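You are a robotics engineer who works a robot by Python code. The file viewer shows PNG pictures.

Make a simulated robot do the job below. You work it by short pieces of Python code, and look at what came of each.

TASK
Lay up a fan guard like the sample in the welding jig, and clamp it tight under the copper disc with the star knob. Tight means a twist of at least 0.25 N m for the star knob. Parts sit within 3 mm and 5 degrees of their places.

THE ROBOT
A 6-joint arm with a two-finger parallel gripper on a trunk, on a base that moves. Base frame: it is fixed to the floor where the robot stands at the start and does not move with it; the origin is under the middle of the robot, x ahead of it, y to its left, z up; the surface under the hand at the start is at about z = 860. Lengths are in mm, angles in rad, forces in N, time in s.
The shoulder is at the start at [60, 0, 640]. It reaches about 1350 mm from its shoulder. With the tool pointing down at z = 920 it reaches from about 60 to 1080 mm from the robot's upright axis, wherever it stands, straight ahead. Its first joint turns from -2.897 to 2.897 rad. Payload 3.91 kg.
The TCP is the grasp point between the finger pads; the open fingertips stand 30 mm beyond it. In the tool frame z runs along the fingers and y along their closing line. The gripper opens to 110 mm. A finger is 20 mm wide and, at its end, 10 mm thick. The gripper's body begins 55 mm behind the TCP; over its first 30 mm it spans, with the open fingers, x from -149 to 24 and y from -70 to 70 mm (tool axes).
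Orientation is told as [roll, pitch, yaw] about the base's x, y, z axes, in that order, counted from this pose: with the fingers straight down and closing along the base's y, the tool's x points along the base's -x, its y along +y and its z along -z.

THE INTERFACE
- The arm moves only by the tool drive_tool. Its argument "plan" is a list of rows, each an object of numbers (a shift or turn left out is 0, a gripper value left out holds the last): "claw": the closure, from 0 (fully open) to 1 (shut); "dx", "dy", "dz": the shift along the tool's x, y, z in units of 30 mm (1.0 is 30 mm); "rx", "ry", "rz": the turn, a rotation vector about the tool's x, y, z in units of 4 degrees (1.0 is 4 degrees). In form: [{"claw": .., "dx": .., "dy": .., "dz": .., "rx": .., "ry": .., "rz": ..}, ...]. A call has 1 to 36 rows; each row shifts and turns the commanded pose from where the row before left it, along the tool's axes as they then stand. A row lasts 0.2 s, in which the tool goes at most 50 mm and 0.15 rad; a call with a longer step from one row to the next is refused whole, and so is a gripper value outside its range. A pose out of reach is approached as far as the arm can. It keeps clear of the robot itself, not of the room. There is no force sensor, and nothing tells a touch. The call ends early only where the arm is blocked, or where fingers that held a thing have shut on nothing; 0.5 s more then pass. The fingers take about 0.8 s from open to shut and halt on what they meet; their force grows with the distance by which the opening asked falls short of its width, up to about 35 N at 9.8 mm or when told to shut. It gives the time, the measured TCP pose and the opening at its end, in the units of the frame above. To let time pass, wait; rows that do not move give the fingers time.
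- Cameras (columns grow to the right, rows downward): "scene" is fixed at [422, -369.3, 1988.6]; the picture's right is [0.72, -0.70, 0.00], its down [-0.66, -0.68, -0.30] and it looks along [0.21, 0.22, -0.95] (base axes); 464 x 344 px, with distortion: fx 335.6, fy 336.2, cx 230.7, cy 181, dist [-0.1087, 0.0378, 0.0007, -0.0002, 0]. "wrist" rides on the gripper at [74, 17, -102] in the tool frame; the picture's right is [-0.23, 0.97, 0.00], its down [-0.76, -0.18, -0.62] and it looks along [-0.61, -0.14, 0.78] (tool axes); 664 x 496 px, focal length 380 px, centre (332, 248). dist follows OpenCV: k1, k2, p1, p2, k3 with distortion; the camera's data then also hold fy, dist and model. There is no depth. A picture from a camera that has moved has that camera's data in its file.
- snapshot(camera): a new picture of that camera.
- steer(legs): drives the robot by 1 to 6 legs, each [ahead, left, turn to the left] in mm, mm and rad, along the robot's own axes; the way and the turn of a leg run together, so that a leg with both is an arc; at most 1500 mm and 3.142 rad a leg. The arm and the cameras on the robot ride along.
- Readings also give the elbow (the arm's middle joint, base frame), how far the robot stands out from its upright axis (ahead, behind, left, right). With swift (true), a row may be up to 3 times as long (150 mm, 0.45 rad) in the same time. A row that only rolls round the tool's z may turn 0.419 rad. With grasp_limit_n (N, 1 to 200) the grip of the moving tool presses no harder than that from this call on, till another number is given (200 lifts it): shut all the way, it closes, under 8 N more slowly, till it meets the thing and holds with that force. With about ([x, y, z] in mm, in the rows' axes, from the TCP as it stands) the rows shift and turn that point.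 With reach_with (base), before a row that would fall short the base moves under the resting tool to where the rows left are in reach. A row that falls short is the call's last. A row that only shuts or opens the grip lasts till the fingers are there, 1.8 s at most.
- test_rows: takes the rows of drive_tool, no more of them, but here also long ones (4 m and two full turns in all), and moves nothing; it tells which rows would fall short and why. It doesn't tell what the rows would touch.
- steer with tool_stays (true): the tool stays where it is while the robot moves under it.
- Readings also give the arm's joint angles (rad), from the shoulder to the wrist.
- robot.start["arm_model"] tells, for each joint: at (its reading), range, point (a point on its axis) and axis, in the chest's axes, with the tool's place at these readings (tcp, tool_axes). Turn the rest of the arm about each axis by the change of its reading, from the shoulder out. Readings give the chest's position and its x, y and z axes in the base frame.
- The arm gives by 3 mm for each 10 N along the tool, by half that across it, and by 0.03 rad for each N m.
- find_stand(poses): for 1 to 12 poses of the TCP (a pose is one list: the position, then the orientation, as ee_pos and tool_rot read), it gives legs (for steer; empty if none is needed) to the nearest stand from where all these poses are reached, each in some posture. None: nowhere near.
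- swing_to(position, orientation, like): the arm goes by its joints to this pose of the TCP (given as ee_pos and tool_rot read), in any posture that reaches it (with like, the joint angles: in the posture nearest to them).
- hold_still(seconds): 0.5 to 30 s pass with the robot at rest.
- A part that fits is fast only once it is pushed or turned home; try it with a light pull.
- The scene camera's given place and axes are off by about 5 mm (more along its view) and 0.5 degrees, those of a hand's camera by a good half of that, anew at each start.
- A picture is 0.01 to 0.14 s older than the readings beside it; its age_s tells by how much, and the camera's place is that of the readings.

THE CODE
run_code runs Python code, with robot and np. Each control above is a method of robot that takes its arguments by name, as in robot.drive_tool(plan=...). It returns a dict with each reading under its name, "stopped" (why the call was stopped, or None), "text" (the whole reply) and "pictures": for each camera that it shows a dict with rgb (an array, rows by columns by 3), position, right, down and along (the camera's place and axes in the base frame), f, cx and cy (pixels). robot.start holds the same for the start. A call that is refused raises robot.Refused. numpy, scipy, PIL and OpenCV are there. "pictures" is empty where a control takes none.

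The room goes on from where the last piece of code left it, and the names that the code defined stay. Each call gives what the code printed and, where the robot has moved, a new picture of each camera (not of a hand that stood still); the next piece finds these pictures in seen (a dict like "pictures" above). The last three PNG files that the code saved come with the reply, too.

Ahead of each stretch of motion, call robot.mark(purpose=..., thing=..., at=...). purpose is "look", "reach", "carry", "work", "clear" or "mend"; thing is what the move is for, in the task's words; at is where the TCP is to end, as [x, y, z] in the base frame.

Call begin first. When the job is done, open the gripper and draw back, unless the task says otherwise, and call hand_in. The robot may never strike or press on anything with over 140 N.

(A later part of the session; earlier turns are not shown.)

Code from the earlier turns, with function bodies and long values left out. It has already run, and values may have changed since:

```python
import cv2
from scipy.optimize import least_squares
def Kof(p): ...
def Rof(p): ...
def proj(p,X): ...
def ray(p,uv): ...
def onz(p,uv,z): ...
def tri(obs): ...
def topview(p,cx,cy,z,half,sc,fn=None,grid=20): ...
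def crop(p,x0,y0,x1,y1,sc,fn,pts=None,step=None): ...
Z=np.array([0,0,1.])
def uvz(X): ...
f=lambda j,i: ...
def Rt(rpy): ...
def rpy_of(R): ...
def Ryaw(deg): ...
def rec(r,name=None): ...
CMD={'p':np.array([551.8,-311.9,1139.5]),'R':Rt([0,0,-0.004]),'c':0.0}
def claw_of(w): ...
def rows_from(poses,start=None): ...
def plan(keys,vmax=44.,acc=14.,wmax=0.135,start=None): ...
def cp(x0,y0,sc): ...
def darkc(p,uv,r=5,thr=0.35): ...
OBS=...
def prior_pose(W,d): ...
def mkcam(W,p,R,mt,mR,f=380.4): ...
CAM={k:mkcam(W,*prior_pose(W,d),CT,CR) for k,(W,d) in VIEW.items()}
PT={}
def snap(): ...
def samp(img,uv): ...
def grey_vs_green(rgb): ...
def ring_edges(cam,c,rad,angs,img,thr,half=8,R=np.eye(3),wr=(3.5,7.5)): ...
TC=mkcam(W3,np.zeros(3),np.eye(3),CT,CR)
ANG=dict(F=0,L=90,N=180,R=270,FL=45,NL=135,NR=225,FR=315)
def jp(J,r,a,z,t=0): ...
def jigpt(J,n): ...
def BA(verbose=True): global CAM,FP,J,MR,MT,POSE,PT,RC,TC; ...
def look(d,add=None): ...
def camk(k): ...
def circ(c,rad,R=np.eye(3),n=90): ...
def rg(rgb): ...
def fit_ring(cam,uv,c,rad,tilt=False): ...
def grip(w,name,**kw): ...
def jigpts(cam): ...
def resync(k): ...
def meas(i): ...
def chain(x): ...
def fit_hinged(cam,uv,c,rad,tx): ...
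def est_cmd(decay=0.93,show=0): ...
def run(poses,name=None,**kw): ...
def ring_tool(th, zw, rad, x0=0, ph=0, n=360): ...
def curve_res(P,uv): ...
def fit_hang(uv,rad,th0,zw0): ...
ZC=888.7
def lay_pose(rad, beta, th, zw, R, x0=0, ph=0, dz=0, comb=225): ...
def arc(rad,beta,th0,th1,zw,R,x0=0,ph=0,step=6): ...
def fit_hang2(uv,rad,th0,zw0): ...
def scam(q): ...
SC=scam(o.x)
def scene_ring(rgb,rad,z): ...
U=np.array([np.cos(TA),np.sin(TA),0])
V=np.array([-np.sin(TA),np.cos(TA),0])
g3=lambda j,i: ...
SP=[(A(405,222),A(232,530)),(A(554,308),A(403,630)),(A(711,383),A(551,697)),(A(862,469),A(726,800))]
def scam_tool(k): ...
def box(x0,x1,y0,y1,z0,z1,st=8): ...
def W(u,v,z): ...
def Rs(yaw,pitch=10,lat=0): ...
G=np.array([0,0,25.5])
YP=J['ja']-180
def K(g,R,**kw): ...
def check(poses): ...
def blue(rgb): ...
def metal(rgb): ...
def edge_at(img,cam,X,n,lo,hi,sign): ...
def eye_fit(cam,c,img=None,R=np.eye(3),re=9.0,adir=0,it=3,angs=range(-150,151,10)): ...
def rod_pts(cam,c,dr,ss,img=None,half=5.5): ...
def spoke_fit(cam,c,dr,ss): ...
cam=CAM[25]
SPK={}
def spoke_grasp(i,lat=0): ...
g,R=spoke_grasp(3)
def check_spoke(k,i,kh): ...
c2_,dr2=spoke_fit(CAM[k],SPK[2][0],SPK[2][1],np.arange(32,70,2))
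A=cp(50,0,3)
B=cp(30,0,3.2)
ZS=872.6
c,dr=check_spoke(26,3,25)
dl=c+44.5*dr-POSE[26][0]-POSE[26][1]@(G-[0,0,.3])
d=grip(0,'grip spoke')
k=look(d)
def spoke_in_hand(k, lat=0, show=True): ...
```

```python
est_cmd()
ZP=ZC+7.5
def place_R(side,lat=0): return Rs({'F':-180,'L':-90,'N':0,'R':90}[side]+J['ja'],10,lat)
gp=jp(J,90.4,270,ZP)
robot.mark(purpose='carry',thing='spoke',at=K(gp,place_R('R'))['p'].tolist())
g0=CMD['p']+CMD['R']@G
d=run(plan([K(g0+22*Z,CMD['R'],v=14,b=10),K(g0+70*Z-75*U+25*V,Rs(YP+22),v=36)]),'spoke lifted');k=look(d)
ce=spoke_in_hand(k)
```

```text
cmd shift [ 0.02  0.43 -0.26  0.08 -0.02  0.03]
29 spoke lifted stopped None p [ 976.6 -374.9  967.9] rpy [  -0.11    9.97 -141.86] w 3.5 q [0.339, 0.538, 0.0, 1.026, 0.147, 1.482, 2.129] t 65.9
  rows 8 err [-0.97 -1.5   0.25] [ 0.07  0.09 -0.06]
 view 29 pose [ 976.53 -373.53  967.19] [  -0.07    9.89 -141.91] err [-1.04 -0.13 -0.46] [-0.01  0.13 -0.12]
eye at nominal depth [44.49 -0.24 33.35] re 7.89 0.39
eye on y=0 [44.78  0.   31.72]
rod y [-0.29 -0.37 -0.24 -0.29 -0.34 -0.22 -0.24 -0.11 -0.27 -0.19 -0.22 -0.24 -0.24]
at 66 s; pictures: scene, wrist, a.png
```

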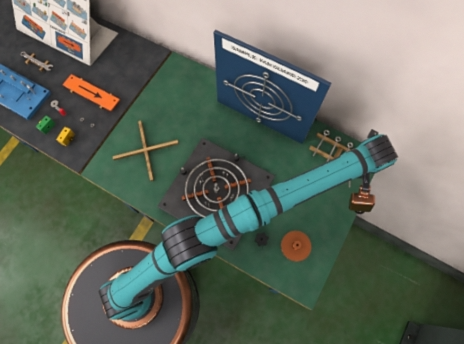

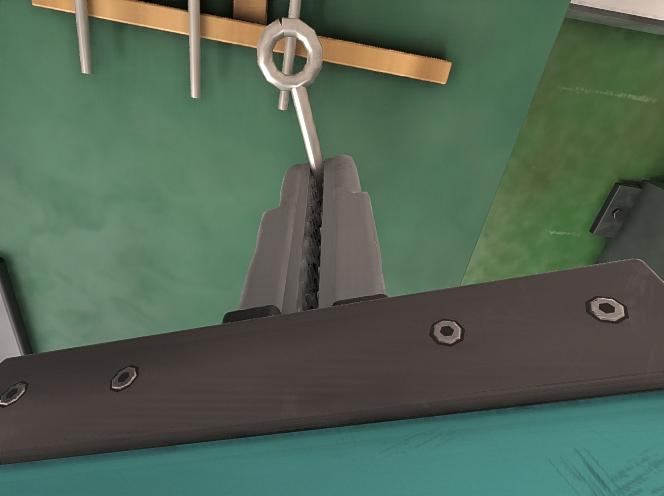

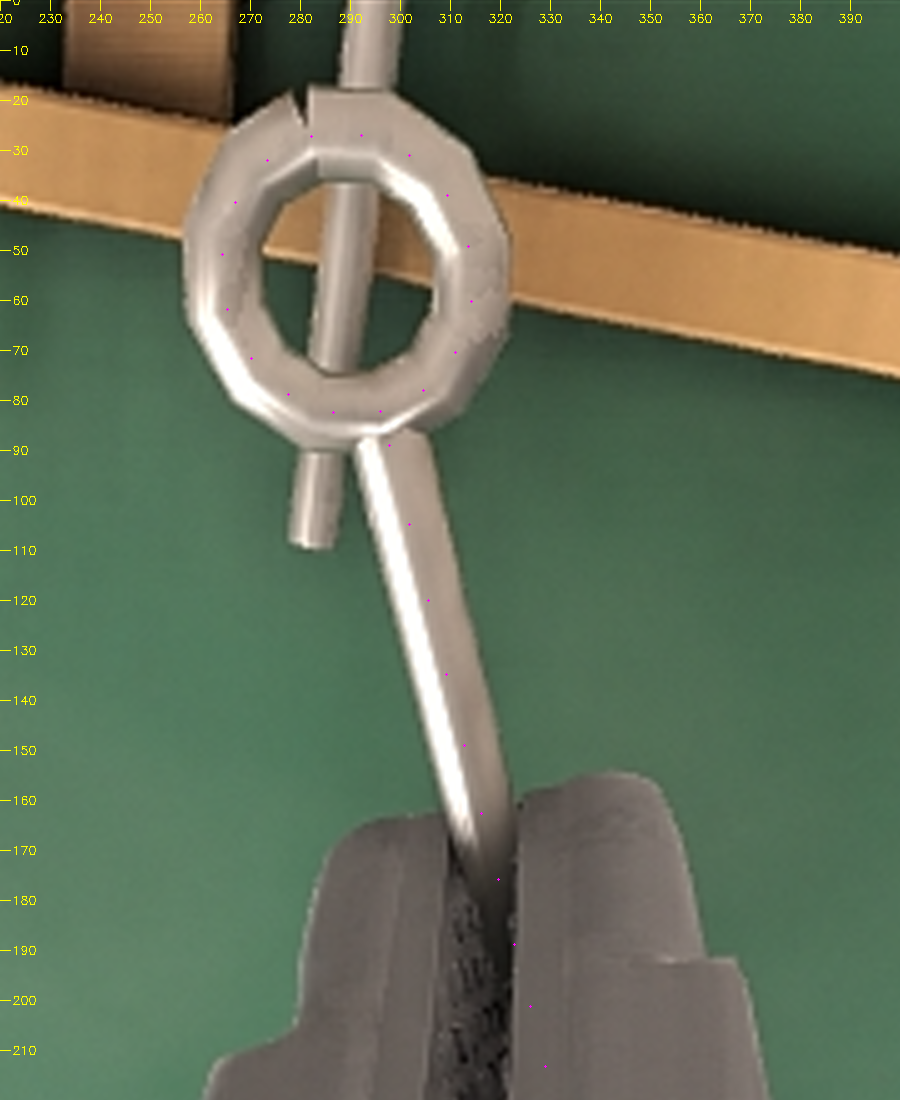

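```python
B=cp(30,0,3.2)
for a,b in((B(388,861),(86.3,73)),(B(641,837),(195.5,97)),(B(1235,608),(446.5,83))):
    X,e_=tri([(CAM[25],a),(CAM[29],b)]);print(uvz(X),e_)
CE=np.array([44.4,-0.15,32.7])
def eye_target(side,dz=0): return jp(J,135,ANG[side],ZP+dz)
est_cmd();Rp=place_R('R');ja=J['ja']
ks=[K(W(720,-525,965),Rs(ja-90),b=60),K(W(615,-420,965),Rs(ja),b=80),K(W(574,-365,942),Rs(ja+75),b=40),dict(p=eye_target('R',20)-Rp@CE,R=Rp)]
ps=plan(ks,wmax=.146);check(ps)
d=run(ps,'hover R');k=look(d)
crop(CAM[k],200,0,420,220,5,'a.png',np.r_[jigpts(CAM[k]),proj(TC,[CE])])
```

```text
[ 851.81 -503.73  873.98] [array([ 1.3, -0.2]), array([-1.9, -0.6])]
[ 849.62 -558.79  875.73] [array([ 0.6, -0. ]), array([-0.8, -0.4])]
[ 875.36 -680.55  869.86] [array([0.8, 0.2]), array([-0.8, -0.6])]
cmd shift [-0.24 -0.07 -0.12 -0.    0.02 -0.02]
33 every row is in reach
30 hover R stopped None p [ 648.5 -182.1  941.6] rpy [ -0.17   9.74 106.  ] w 3.5 q [0.093, -0.091, 0.0, 1.909, -0.169, 1.257, -1.899] t 73.4
  rows 33 err [-0.1   1.    0.91] [ 0.3  -0.09 -0.19]
 view 30 pose [ 649.8  -181.26  940.99] [ -0.2    9.82 105.99] err [1.2  1.84 0.3 ] [ 0.23 -0.14 -0.19]
at 73 s; pictures: scene, wrist, a.png
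```

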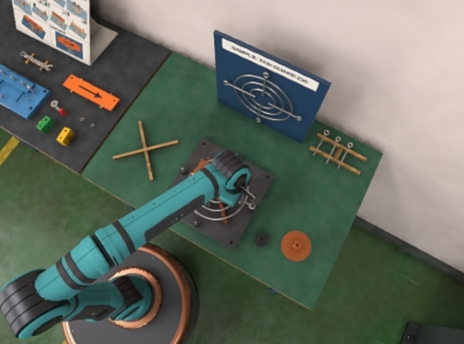

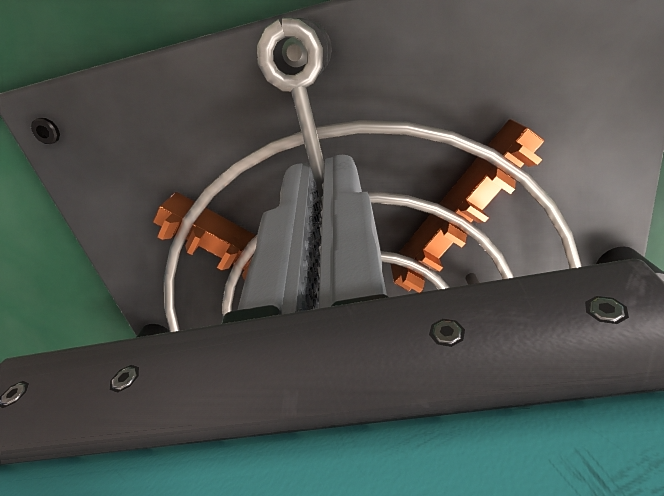

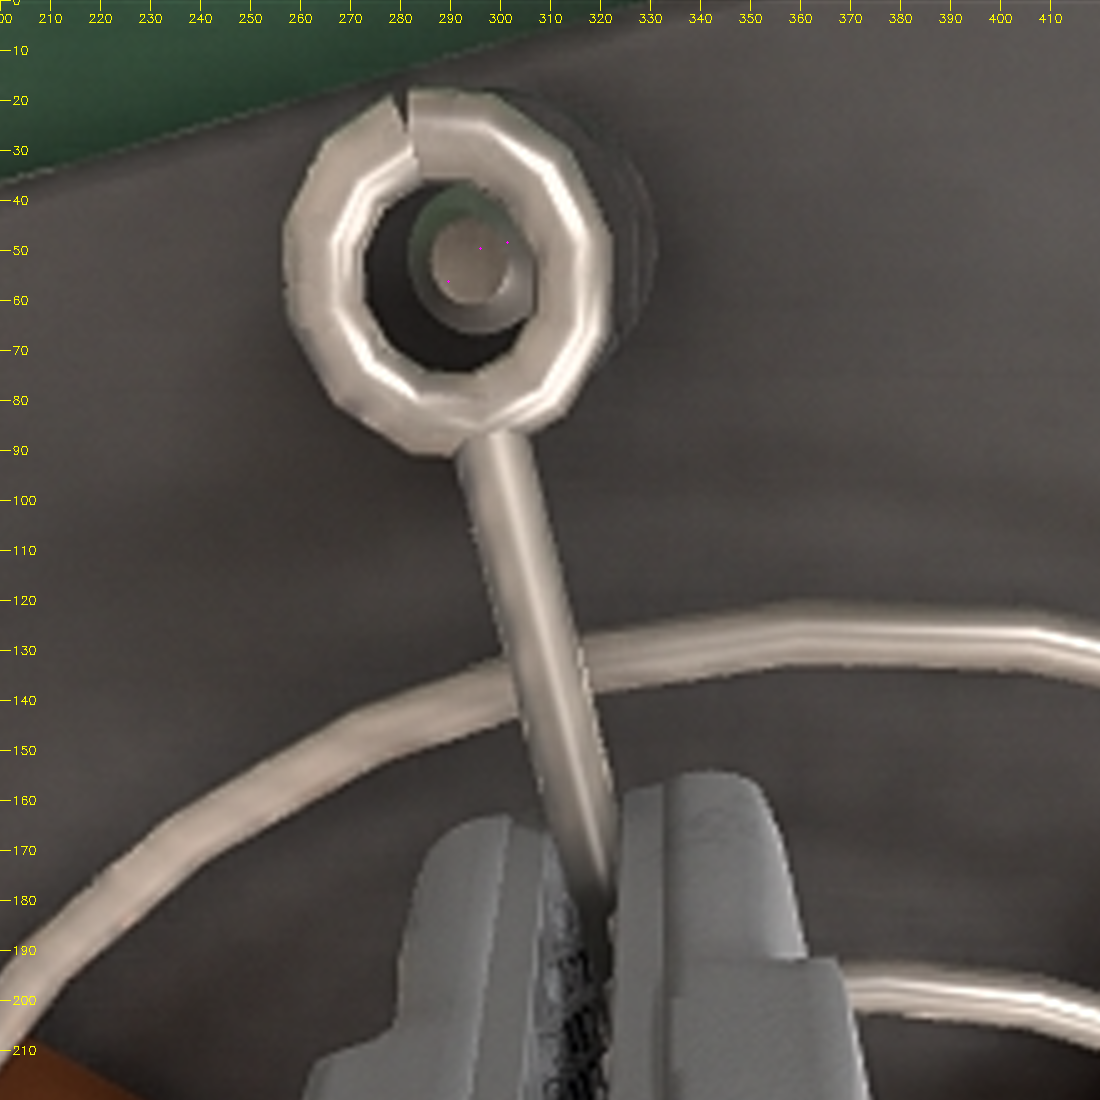

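```python
def eye_offset(k,pin_uv,ce):
    p,R=POSE[k];e=p+R@ce;pin=onz(CAM[k],pin_uv,J['pz']);print('eye',e,'pin',pin,'offset',pin-e);return np.r_[(pin-e)[:2],ZP-e[2]]
A=cp(200,0,5)
ce=onz(TC,A(450,277),CE[2]);print(ce)
dl=eye_offset(30,A(469,263),ce)
OBS[30]=dict(pinR=A(469,263))
p0=CMD['p'].copy()
d=run(plan([dict(p=p0+[dl[0],dl[1],-4],v=4,b=2),dict(p=p0+dl,v=5)],acc=4),'spoke R down');k=look(d)
crop(CAM[k],200,0,420,220,5,'a.png',np.r_[jigpts(CAM[k]),proj(TC,[ce])])
```

```text
[44.61  0.07 32.7 ]
eye [ 663.48 -228.86  916.38] pin [ 663.21 -229.43  909.37] offset [-0.27 -0.57 -7.01]
31 spoke R down stopped None p [ 647.3 -182.9  921.6] rpy [  0.06  10.31 106.11] w 3.5 q [0.093, -0.086, 0.0, 1.943, -0.178, 1.222, -1.892] t 75.1
  rows 6 err [-1.03  0.77  1.08] [-0.32 -0.03 -0.12]
 view 31 pose [ 648.62 -182.55  921.54] [  0.05  10.26 106.07] err [0.29 1.12 1.03] [-0.26 -0.03 -0.16]
at 75 s; pictures: scene, wrist, a.png
```

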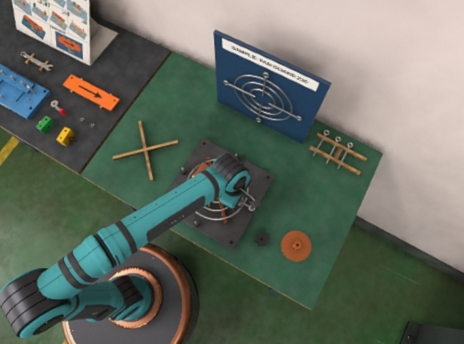

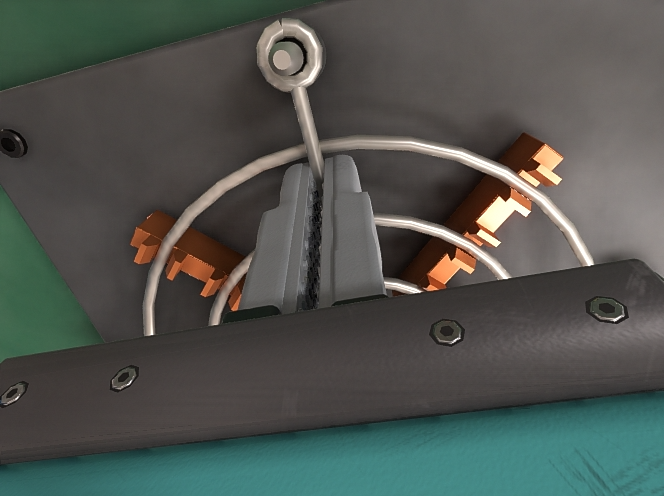

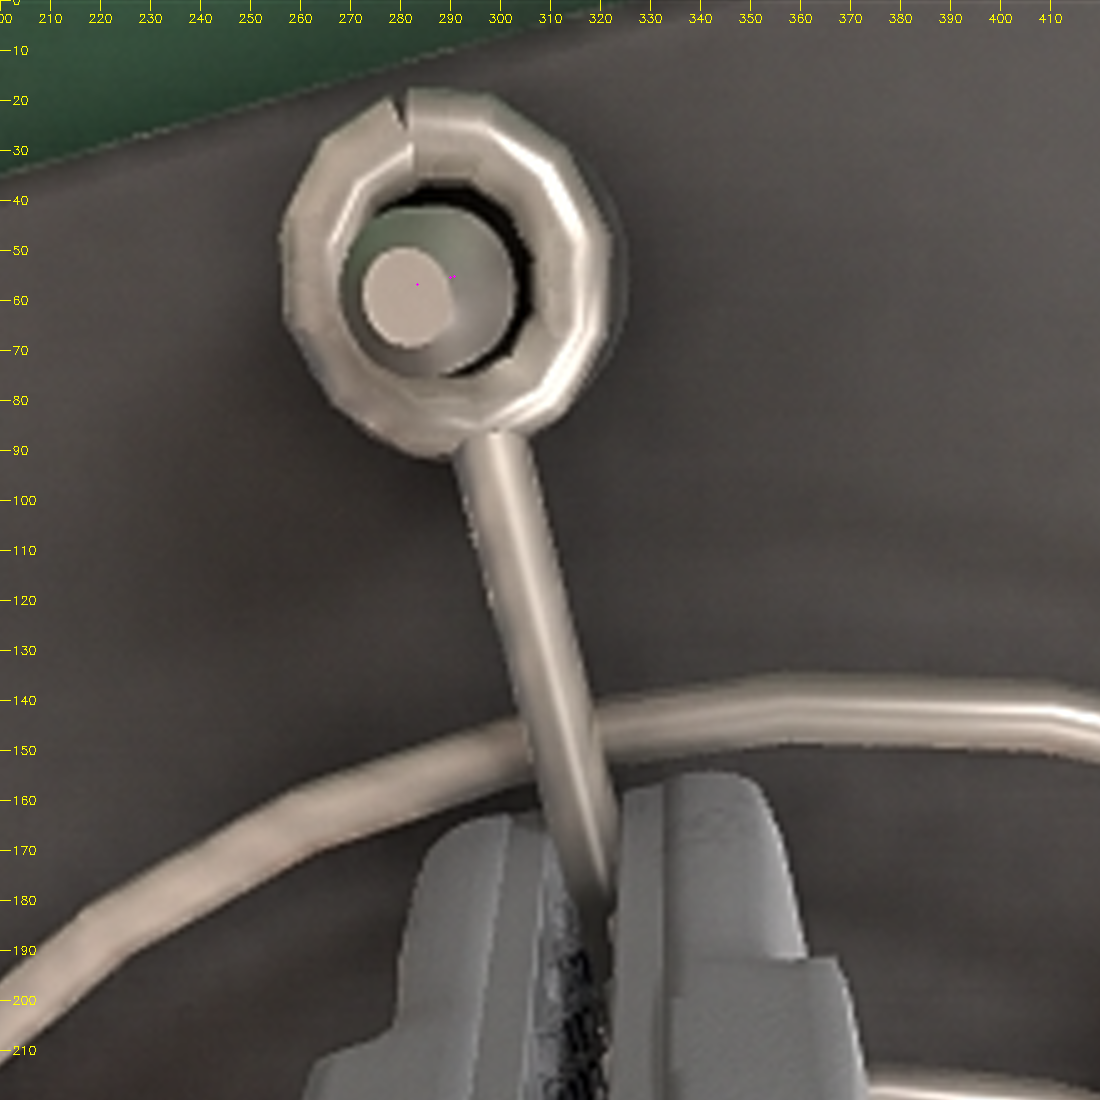

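```python
OBS[31]=dict(pinR=A(406,297))
robot.mark(purpose='clear',thing='spoke',at=(CMD['p']+50*Z).tolist())
d=grip(13,'release');est_cmd()
g0=CMD['p']+CMD['R']@G
d=run(plan([K(g0+22*Z,CMD['R'],v=14,b=8),K(g0+65*Z+15*U-25*V,Rs(ja+55),w=18)],wmax=.146),'rise');k=look(d)
def spoke_model(side): return np.r_[circ(eye_target(side),7.9,n=12),[jp(J,r_,ANG[side],ZP) for r_ in range(25,126,5)]]
def rings_model(): return np.concatenate([circ(jp(J,0,0,ZC+2.5),r_,n=120) for r_ in(45,75,105)])
crop(CAM[k],100,0,600,340,2.6,'a.png',proj(CAM[k],np.r_[spoke_model('R'),rings_model()]))
```

```text
32 release stopped None p [ 647.4 -183.3  921.1] rpy [  0.06  10.31 106.17] w 13.4 q [0.093, -0.084, 0.0, 1.943, -0.178, 1.222, -1.892] t 75.9
  rows 1 err [-0.93  0.37  0.58] [-0.32 -0.03 -0.06]
cmd shift [ 0.17  0.54  0.2  -0.02 -0.01 -0.05]
33 rise stopped None p [ 671.5 -204.7  984.5] rpy [-0.11 10.37 71.22] w 16.6 q [0.122, -0.023, 0.0, 1.759, -0.178, 1.438, -1.34] t 78.1
  rows 9 err [-1.05 -1.69 -1.22] [-0.39  0.01  0.02]
 view 33 pose [ 672.39 -204.43  983.67] [-0.08 10.35 71.19] err [-0.16 -1.42 -2.05] [-0.36  0.03 -0.01]
at 78 s; pictures: scene, wrist, a.png
```

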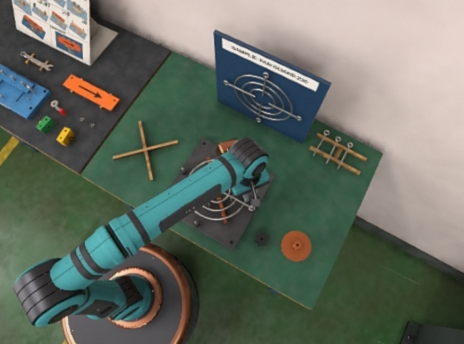

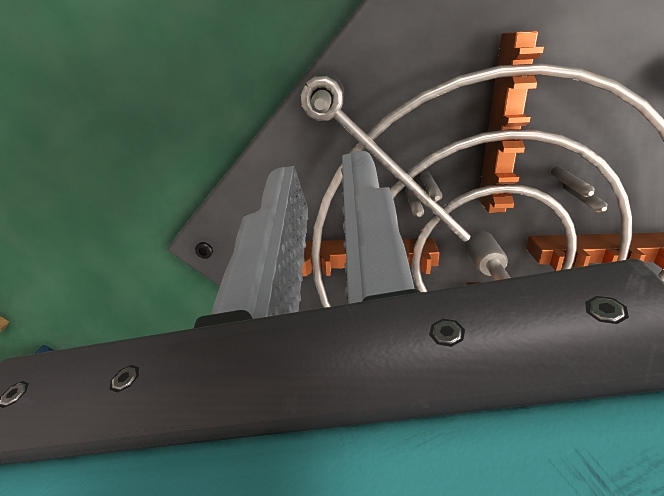

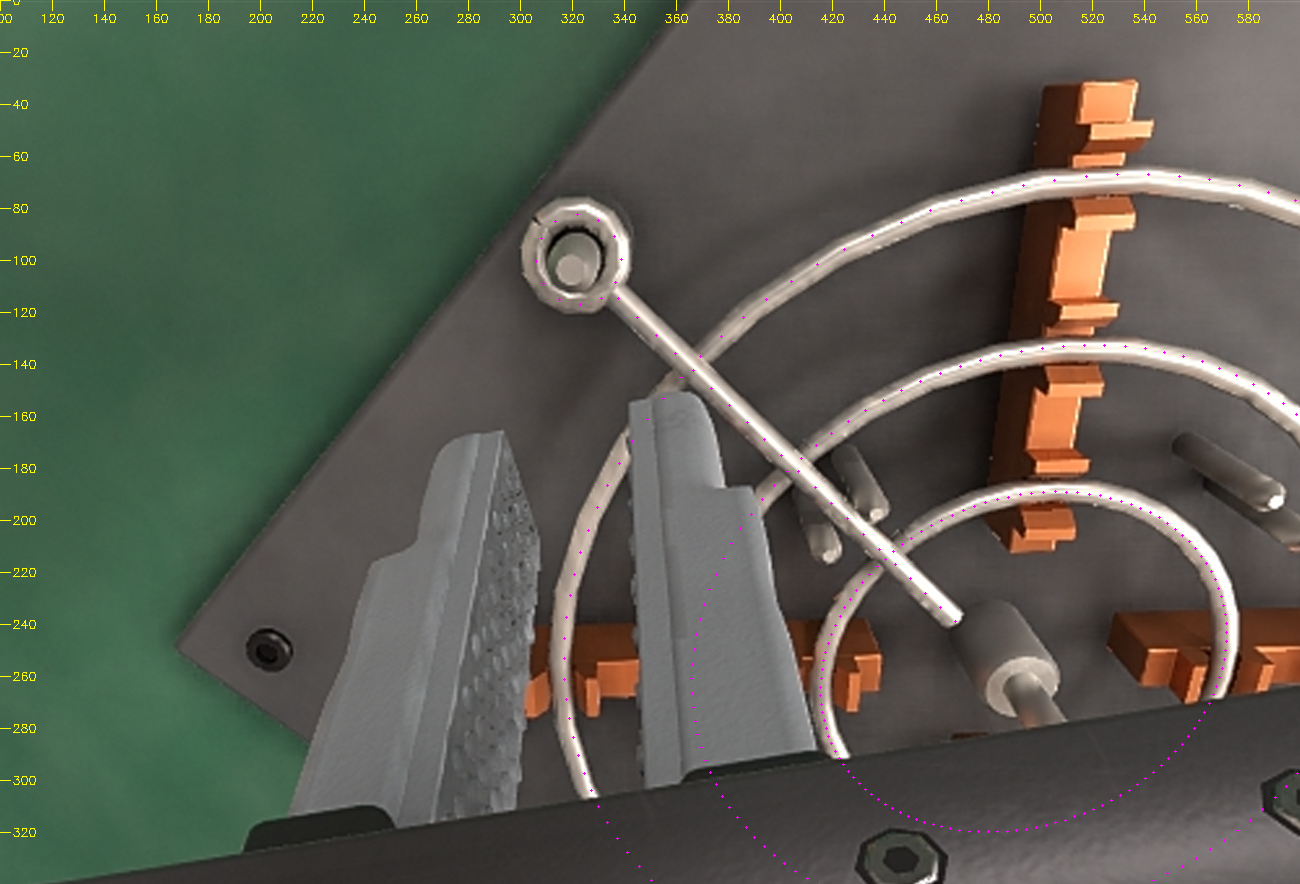

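```python
B=cp(100,0,2.6)
OBS[33]=dict(pinR=B(571,269),scFR=B(267,653),gR1=B(877,515),gR2=B(829,557),gN1=B(1276,500))
BA(False);est_cmd();ja=J['ja']
g,R=spoke_grasp(2)
robot.mark(purpose='reach',thing='spoke',at=K(g,R)['p'].tolist())
ks=[K(W(615,-430,968),Rs(ja),b=80),K(W(735,-535,965),Rs(ja-90),b=80),K(g+50*Z-12*U,Rs(ja-172),b=40),K(g+16*Z,R,v=30,b=8),K(g,R,v=10)]
ps=plan(ks,wmax=.146);check(ps)
d=run(ps,'at spoke 3');k=look(d);c,dr=check_spoke(k,2,25);del OBS[k]
```

```text
rms 0.6479377528702248 max 3.8400507949144673 mount [-5.26  0.62  5.37 -0.12  0.04 -0.  ] sd [0.22 0.14 0.59 0.04 0.06 0.05] fing [-0.25  0.62 -0.03]
{'jx': 625.06, 'jy': -100.75, 'ja': 16.25, 'pr': 134.84, 'pz': 909.24, 'postz': 893.98, 'sr': 183.54, 'sz': 872.33, 'studz': 942.73, 'bossz': 895.74, 'gr': 59.85, 'gs': 6.23, 'gz': 905.96} sd [0.21 0.19 0.05 0.16 0.67] rings [546.04 190.46 875.24]
cmd shift [-0.12 -0.27 -0.27 -0.05  0.    0.01]
33 every row is in reach
34 at spoke 3 stopped None p [1043.9 -324.5  896.7] rpy [   0.06    9.85 -165.58] w 16.6 q [0.253, 0.62, 0.0, 1.018, 0.086, 1.349, 2.621] t 85.1
  rows 33 err [-0.74 -0.04 -1.01] [-0.09  0.13  0.05]
 view 34 pose [1044.41 -323.32  896.84] [   0.04    9.85 -165.57] err [-0.23  1.14 -0.88] [-0.07  0.13  0.07]
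eye [ 960.42 -605.46  872.6 ] re 7.84 0.15 dir -1.64 n 14 w 5.42500000000001
tri [ 960.87 -606.07  876.69] [array([-0.1, -1.5]), array([0.1, 0.9])]
in tool: eye [43.11  1.78 32.09] grasp [-0.73  1.9  24.47] dir [-0.99  0.   -0.17]
at 85 s; pictures: scene, wrist
```

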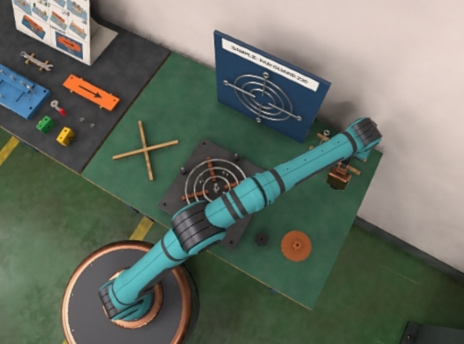

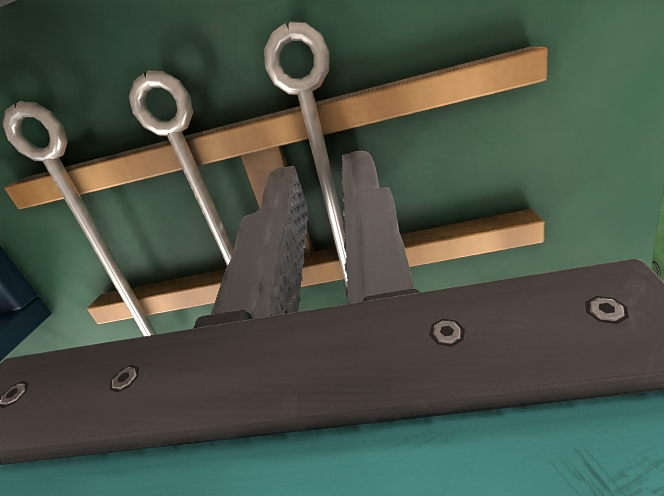

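```python
def refresh(k,idx):
    for i in idx:
        SPK[i]=spoke_fit(CAM[k],SPK[i][0],SPK[i][1],np.arange(28,62,1.5))
refresh(34,(0,1))
def centre_and_close(k,c,dr):
    p,R=POSE[k];e=R.T@(c+44.5*dr-p)-G;dl=R@[e[0]*.7,e[1]*.85,0];print(e,dl);p0=CMD['p'].copy();Rc=CMD['R']
    return run([(p0+dl,Rc,CMD['c']),(p0+dl,Rc,claw_of(13)),(p0+dl,Rc,1.0)],'grip spoke')
d=centre_and_close(34,c,dr);k=look(d);assert 2.5<d['w']<6
ce=spoke_in_hand(k);assert abs(ce[0]-44.4)<2.5 and abs(ce[1])<1
est_cmd();Rp=place_R('N');g0=CMD['p']+CMD['R']@G
robot.mark(purpose='carry',thing='spoke',at=(eye_target('N')-Rp@ce).tolist())
gN=jp(J,90.5,180,ZP);print(uvz(gN))
ks=[K(g0+22*Z,CMD['R'],v=14,b=10),K(g0+85*Z-90*U+40*V,Rs(ja-158),b=50),K(W(640,-420,985),Rs(ja-85),b=80),K(gN+62*Z+4*U-14*V,Rs(ja-8),b=36),dict(p=eye_target('N',20)-Rp@ce,R=Rp,v=30)]
ps=plan(ks,wmax=.146);check(ps)
def stud_clear(ps,ce=None):
    pts=np.r_[box(-149,24,-62,62,-85,-55),box(-10,10,-20,20,-50,30,5)]
    if ce is not None: pts=np.r_[pts,ce+np.outer(np.arange(-11,113,4),Rs(0).T[:,0])]
    m=1e9
    for p,R,_ in ps:
        X=pts@R.T+p;m=min(m,np.hypot(np.clip(np.hypot(X[:,0]-J['jx'],X[:,1]-J['jy'])-4,0,None),np.clip(X[:,2]-J['studz'],0,None)).min())
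    return m
print('stud clearance',stud_clear(ps,ce));assert stud_clear(ps,ce)>12
d=run(ps,'hover N');k=look(d)
crop(CAM[k],200,0,420,220,5,'b.png',np.r_[jigpts(CAM[k]),proj(TC,[ce])])
```

```text
eye [ 961.73 -509.58  872.6 ] re 7.9 0.25 dir -2.87 n 6 w 5.17500000000001
eye [ 959.   -557.43  872.6 ] re 7.87 0.17 dir 0.17 n 8 w 5.15000000000001
[-0.73  1.9  -1.03] [-0.09 -1.69 -0.09]
35 grip spoke stopped None p [1045.1 -327.2  897.1] rpy [   0.      9.74 -165.7 ] w 3.3 q [0.255, 0.621, 0.0, 1.014, 0.087, 1.353, 2.618] t 86.7
  rows 3 err [ 0.55 -1.05 -0.53] [-0.06  0.25 -0.06]
 view 35 pose [1044.79 -325.94  897.42] [  -0.09    9.71 -165.67] err [ 0.24  0.21 -0.2 ] [ 0.02  0.3  -0.01]
eye at nominal depth [43.45 -0.35 33.16] re 7.91 0.14
eye on y=0 [43.89  0.   30.82]
rod y [-0.37 -0.27 -0.32 -0.37 -0.25  0.06  0.03  0.01 -0.22 -0.25 -0.27 -0.27 -0.15]
cmd shift [-0.    0.24 -0.36 -0.01  0.06  0.02]
[ 481.55 -271.37  896.2 ]
27 every row is in reach
stud clearance 21.606813561783408
36 hover N stopped None p [ 540.6 -126.4  942.1] rpy [-0.23 10.03 16.16] w 3.3 q [0.037, -0.202, 0.0, 2.011, -0.058, 1.494, -0.311] t 93.1
  rows 27 err [-1.37 -1.8   0.79] [-0.22 -0.04 -0.05]
 view 36 pose [ 540.79 -127.01  941.77] [-0.19  9.97 16.13] err [-1.18 -2.41  0.45] [-0.17 -0.08 -0.09]
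at 93 s; pictures: scene, wrist, a.png, b.png
```

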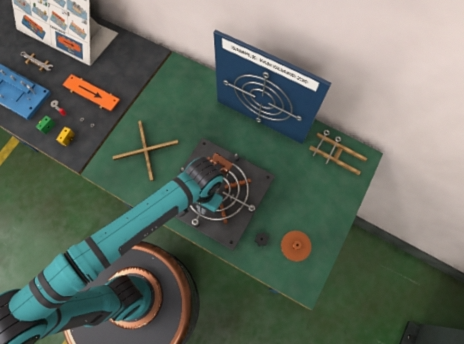

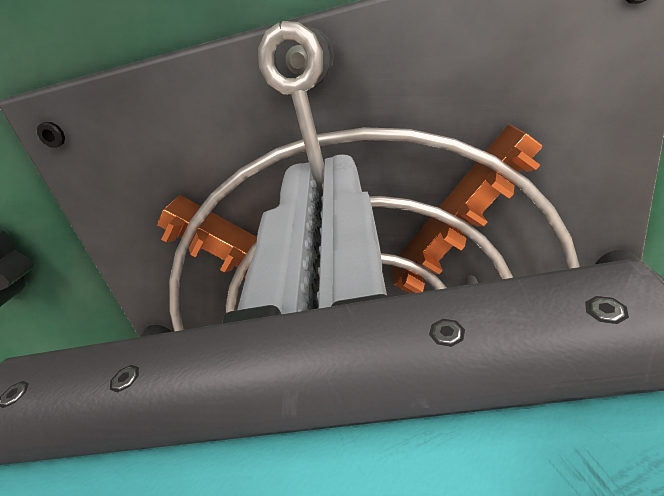

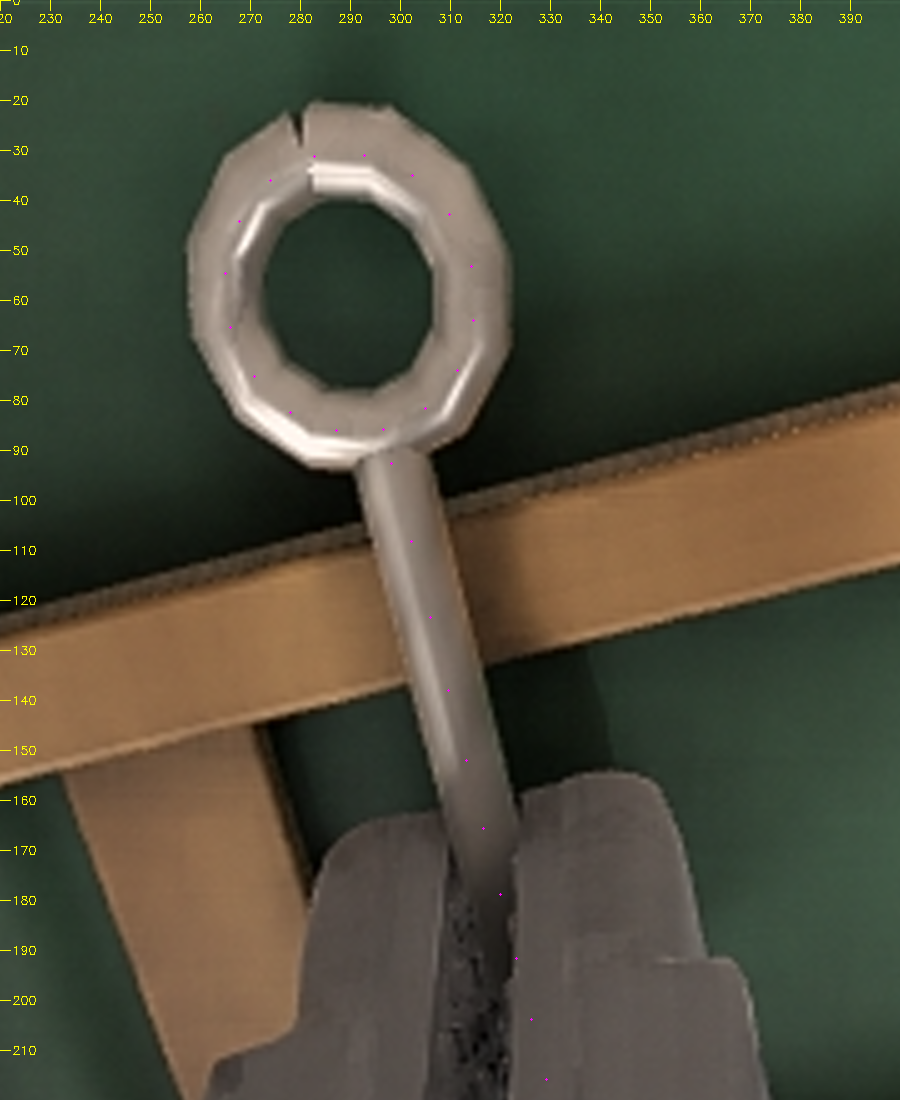

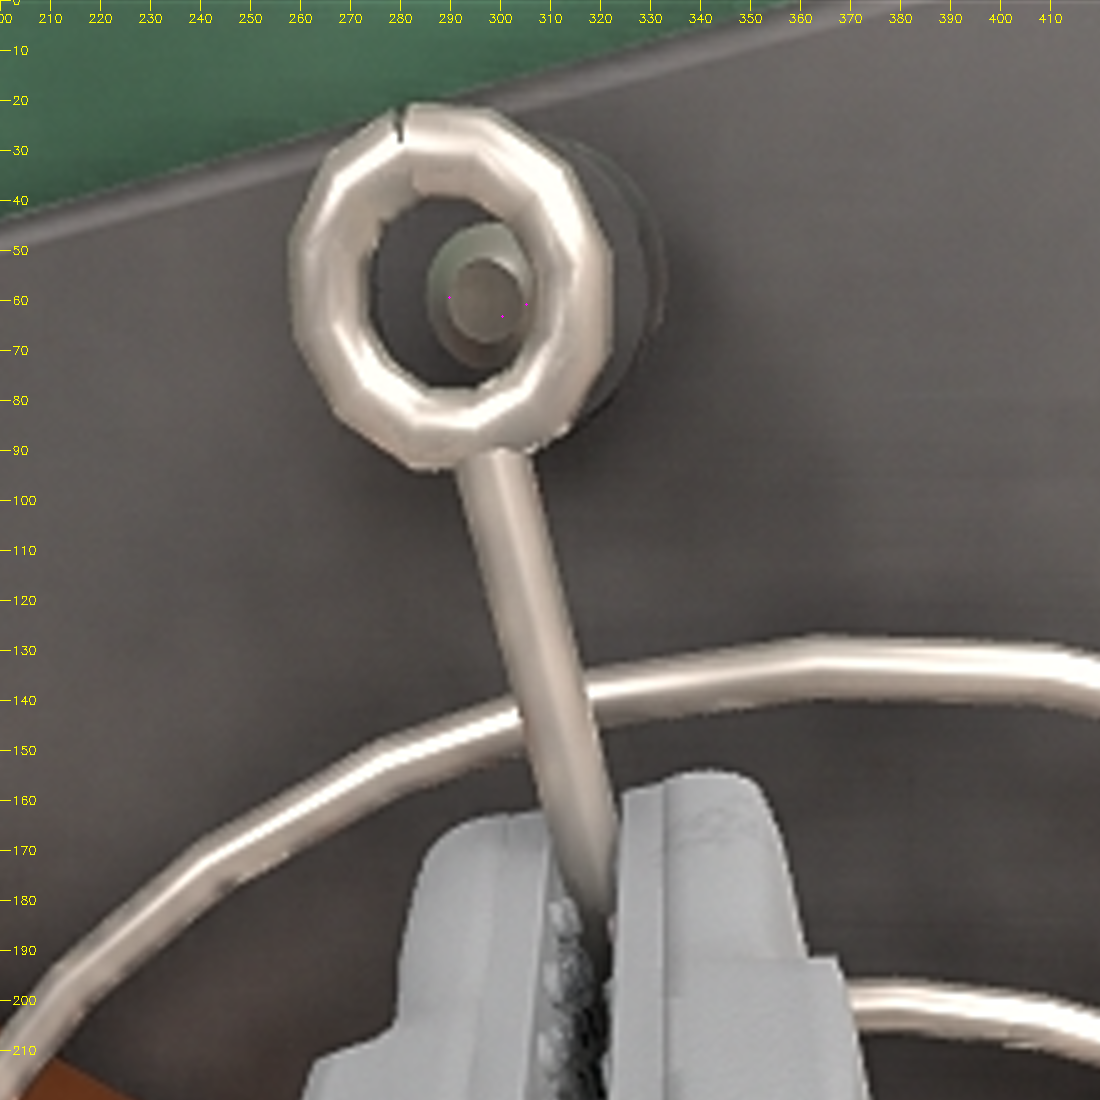

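```python
ce=onz(TC,A(452,293),32.0);print(ce)
dl=eye_offset(36,A(485,300),ce);OBS[36]=dict(pinN=A(485,300))
def lower(dl,name,gain=.85):
    p0=CMD['p'].copy();dl=dl*[gain,gain,1]
    d=run(plan([dict(p=p0+[dl[0],dl[1],-4],v=4,b=2),dict(p=p0+dl,v=5)],acc=4),name);k=look(d)
    crop(CAM[k],200,0,420,220,5,'a.png',np.r_[jigpts(CAM[k]),proj(TC,[ce])]);return k
k=lower(dl,'spoke N down')
```

```text
[43.84  0.05 32.  ]
eye [ 494.   -140.6   917.84] pin [ 494.73 -139.6   909.24] offset [ 0.73  1.01 -8.6 ]
37 spoke N down stopped None p [ 540.7 -123.6  920.2] rpy [-0.23 10.03 16.16] w 3.3 q [0.033, -0.194, 0.0, 2.046, -0.058, 1.454, -0.305] t 94.8
  rows 6 err [-1.89  0.15  0.53] [-0.22 -0.04 -0.05]
 view 37 pose [ 541.37 -124.33  920.18] [-0.22  9.96 16.12] err [-1.22 -0.59  0.51] [-0.19 -0.1  -0.09]
at 95 s; pictures: scene, wrist, a.png
```

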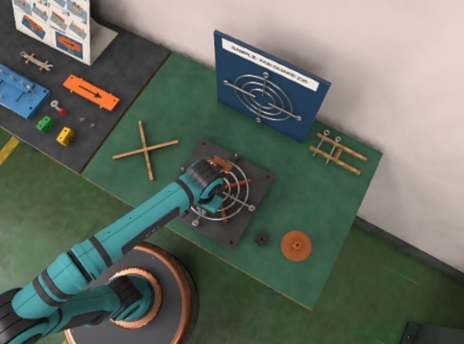

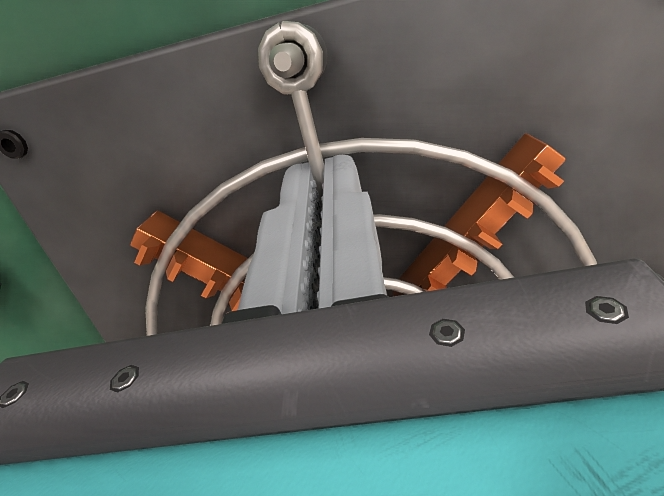

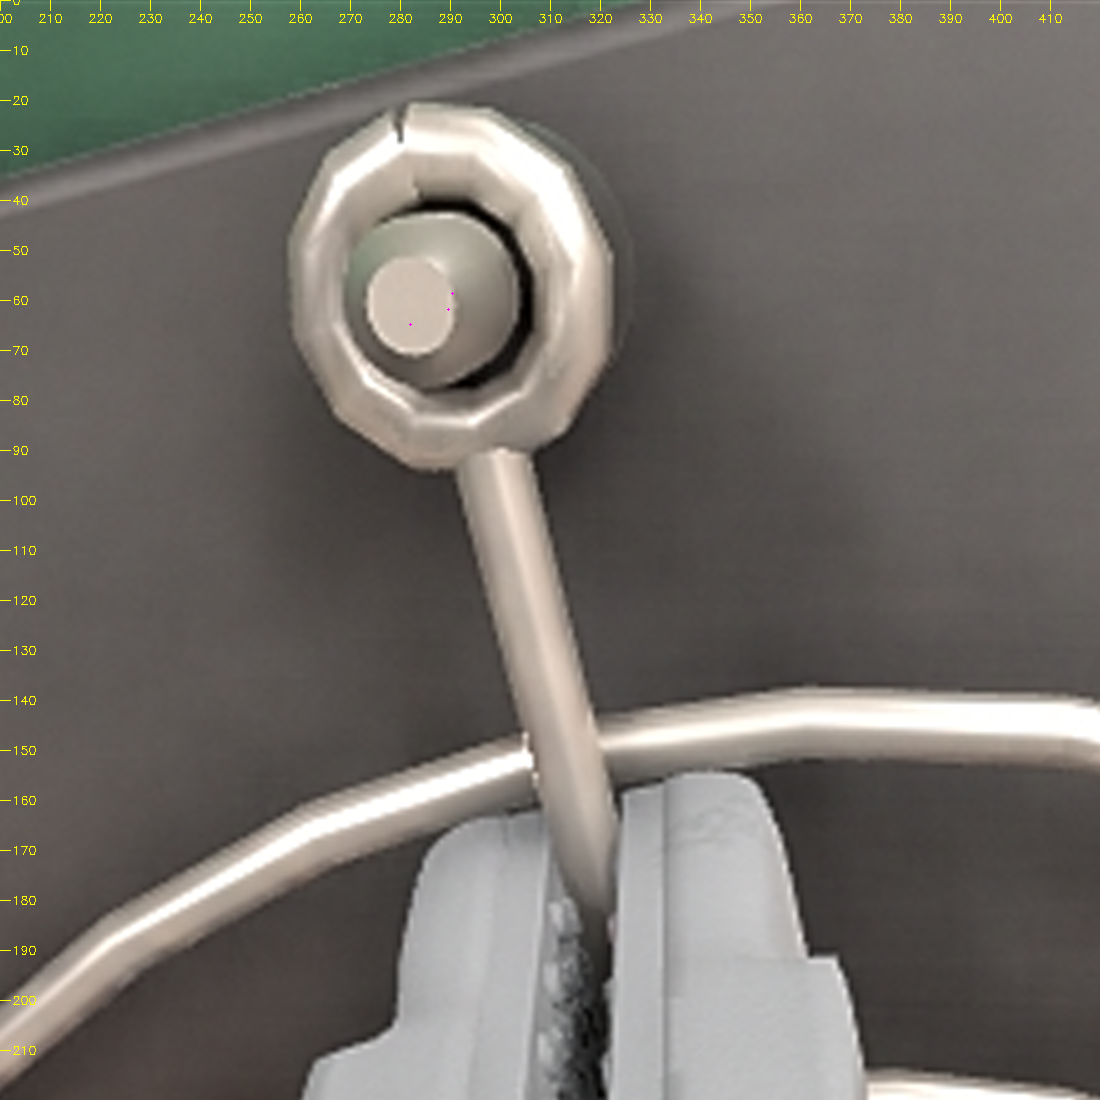

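```python
OBS[37]=dict(pinN=A(410,305));BA(False);ja=J['ja']
HAND=np.concatenate([box(-24,24,-62,62,-100,-55),box(-149,-24,-40,42,-130,-55),box(24,100,-10,45,-135,-80),box(-50,50,-50,50,-255,-100),box(-12,12,-28,28,-55,30)])
def room_clear(ps):
    mb=mw=1e9
    for p,R,_ in ps:
        X=uvz(HAND@R.T+p);mw=min(mw,(1002-X[:,0]).min())
        mb=min(mb,np.hypot(np.clip(881-X[:,0],0,None),np.clip(-450-X[:,1],0,None)).min())
    print('board',round(mb,1),'wall',round(mw,1),'stud',round(stud_clear(ps),1));return min(mb,mw,stud_clear(ps))
robot.mark(purpose='clear',thing='spoke',at=(CMD['p']+50*Z).tolist())
d=grip(13,'release');est_cmd()
g0=CMD['p']+CMD['R']@G;g,R=spoke_grasp(1);g=g-0.8*V
robot.mark(purpose='reach',thing='spoke',at=K(g,R)['p'].tolist())
ks=[K(g0+24*Z,CMD['R'],v=14,b=8),K(g0+72*Z+20*U-45*V,Rs(ja-22),w=18,b=30),K(W(680,-480,975),Rs(ja-95),b=80),K(g+50*Z-12*U,Rs(ja-172),b=40),K(g+16*Z,R,v=30,b=8),K(g,R,v=10)]
ps=plan(ks,wmax=.146);check(ps);assert room_clear(ps)>8
d=run(ps,'at spoke 2');k=look(d);c,dr=check_spoke(k,1,25);del OBS[k]
refresh(k,(0,))
```

```text
rms 0.6550913353357355 max 3.9692007704187358 mount [-5.29  0.63  5.1  -0.12  0.02  0.  ] sd [0.22 0.14 0.6  0.04 0.06 0.05] fing [-0.25  0.63 -0.24]
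{'jx': 624.91, 'jy': -100.8, 'ja': 16.26, 'pr': 134.9, 'pz': 909.41, 'postz': 894.13, 'sr': 183.6, 'sz': 872.48, 'studz': 942.94, 'bossz': 895.93, 'gr': 59.85, 'gs': 6.23, 'gz': 906.15} sd [0.2  0.17 0.05 0.15 0.69] rings [545.97 190.44 875.47]
38 release stopped None p [ 542.2 -124.5  919.5] rpy [-0.23 10.14 16.16] w 13.5 q [0.031, -0.192, 0.0, 2.046, -0.059, 1.454, -0.305] t 95.6
  rows 1 err [-0.39 -0.75 -0.17] [-0.26  0.07 -0.05]
cmd shift [-0.19 -0.36  0.04 -0.05 -0.    0.  ]
28 every row is in reach
board 23.1 wall 7.2 stud 57.4
Traceback (most recent call last):
  File "code46", line 15, in <module>
    ps=plan(ks,wmax=.146);check(ps);assert room_clear(ps)>8
                                           ^^^^^^^^^^^^^^^^
AssertionError
at 96 s; pictures: scene, wrist
```

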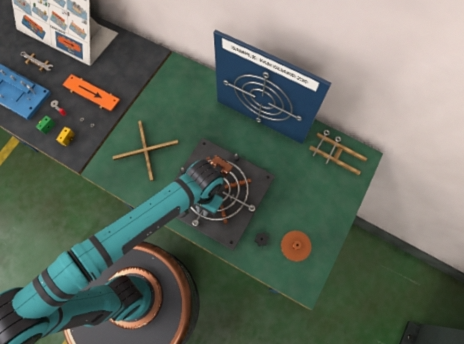

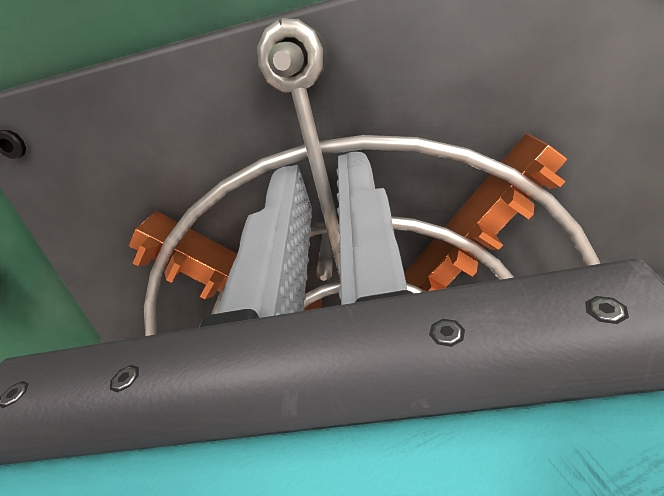

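```python
d=run(ps,'at spoke 2');k=look(d);c,dr=check_spoke(k,1,25);del OBS[k]
refresh(k,(0,))
```

```text
39 at spoke 2 stopped None p [1030.8 -284.   896.7] rpy [  -0.29   10.03 -163.58] w 16.5 q [0.216, 0.571, 0.0, 1.103, 0.093, 1.314, 2.618] t 102.2
  rows 28 err [ 0.99 -2.04 -1.01] [0.28 0.05 0.08]
 view 39 pose [1029.87 -283.36  896.18] [  -0.31    9.97 -163.62] err [ 0.07 -1.41 -1.53] [0.28 0.11 0.04]
eye [ 959.7  -557.11  872.6 ] re 7.89 0.15 dir 0.53 n 14 w 5.25000000000001
tri [ 959.75 -557.33  873.91] [array([-0. , -0.2]), array([0. , 0.1])]
in tool: eye [45.13 -2.32 31.9 ] grasp [ 1.3  -2.07 24.19] dir [-0.98  0.01 -0.17]
eye [ 962.29 -508.8   872.6 ] re 7.9 0.14 dir -2.76 n 5 w 5.25000000000001
at 102 s; pictures: scene, wrist
```

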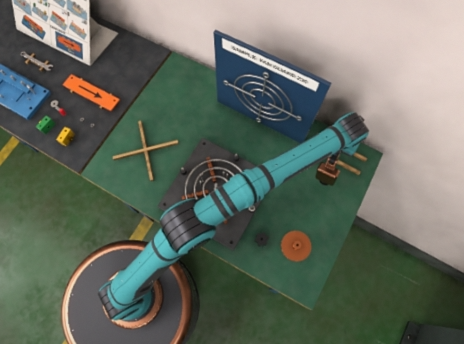

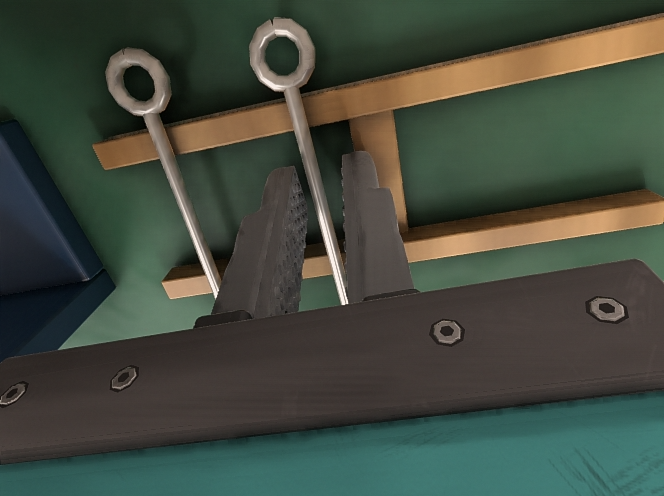

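```python
d=centre_and_close(39,c,dr);k=look(d);assert 2.5<d['w']<6
ce=spoke_in_hand(k);assert abs(ce[0]-44.4)<2.5 and abs(ce[1])<1
ce=onz(TC,proj(TC,ce),32.0)
est_cmd();Rp=place_R('L');g0=CMD['p']+CMD['R']@G
robot.mark(purpose='carry',thing='spoke',at=(eye_target('L')-Rp@ce).tolist())
gL=jp(J,90.5,90,ZP);print(uvz(gL))
ks=[K(g0+22*Z,CMD['R'],v=14,b=10),K(g0+85*Z-135*U+25*V,Rs(ja-165),b=70),K(gL+70*Z+22*U-22*V,Rs(ja-95),b=40),dict(p=eye_target('L',20)-Rp@ce,R=Rp,v=30)]
ps=plan(ks,wmax=.146);check(ps);assert room_clear(ps)>5 and stud_clear(ps,ce)>12
d=run(ps,'hover L');k=look(d)
crop(CAM[k],200,0,420,220,5,'b.png',np.r_[jigpts(CAM[k]),proj(TC,[ce])])
```

```text
[ 1.3  -2.07 -1.31] [0.36 1.94 0.17]
40 grip spoke stopped None p [1028.9 -281.4  896. ] rpy [   0.06   10.2  -163.46] w 3.5 q [0.213, 0.567, 0.0, 1.107, 0.087, 1.307, 2.623] t 103.1
  rows 3 err [-1.27 -1.38 -1.88] [ 0.   -0.21  0.14]
 view 40 pose [1029.72 -279.82  896.33] [   0.02   10.19 -163.55] err [-0.45  0.2  -1.55] [ 0.03 -0.19  0.06]
eye at nominal depth [44.   -0.32 33.26] re 8.0 0.25
eye on y=0 [44.4   0.   31.08]
rod y [-0.6  -0.15 -0.2  -0.25 -0.3  -0.32 -0.2  -0.22 -0.25 -0.3  -0.32 -0.15 -0.17]
cmd shift [-0.07 -0.14 -0.53  0.05  0.01  0.  ]
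[ 571.82 -180.84  896.2 ]
18 every row is in reach
board 36.6 wall 6.4 stud 37.5
41 hover L stopped None p [600.8 -17.7 938.2] rpy [  0.06   9.85 -73.63] w 3.5 q [-0.096, -0.138, 0.0, 1.962, 0.171, 1.353, 1.34] t 108.1
  rows 18 err [-0.2   0.62 -1.83] [-0.12 -0.09  0.1 ]
 view 41 pose [599.35 -16.73 937.93] [  0.02   9.77 -73.71] err [-1.64  1.59 -2.11] [-0.21 -0.08  0.02]
at 108 s; pictures: scene, wrist, a.png, b.png
```

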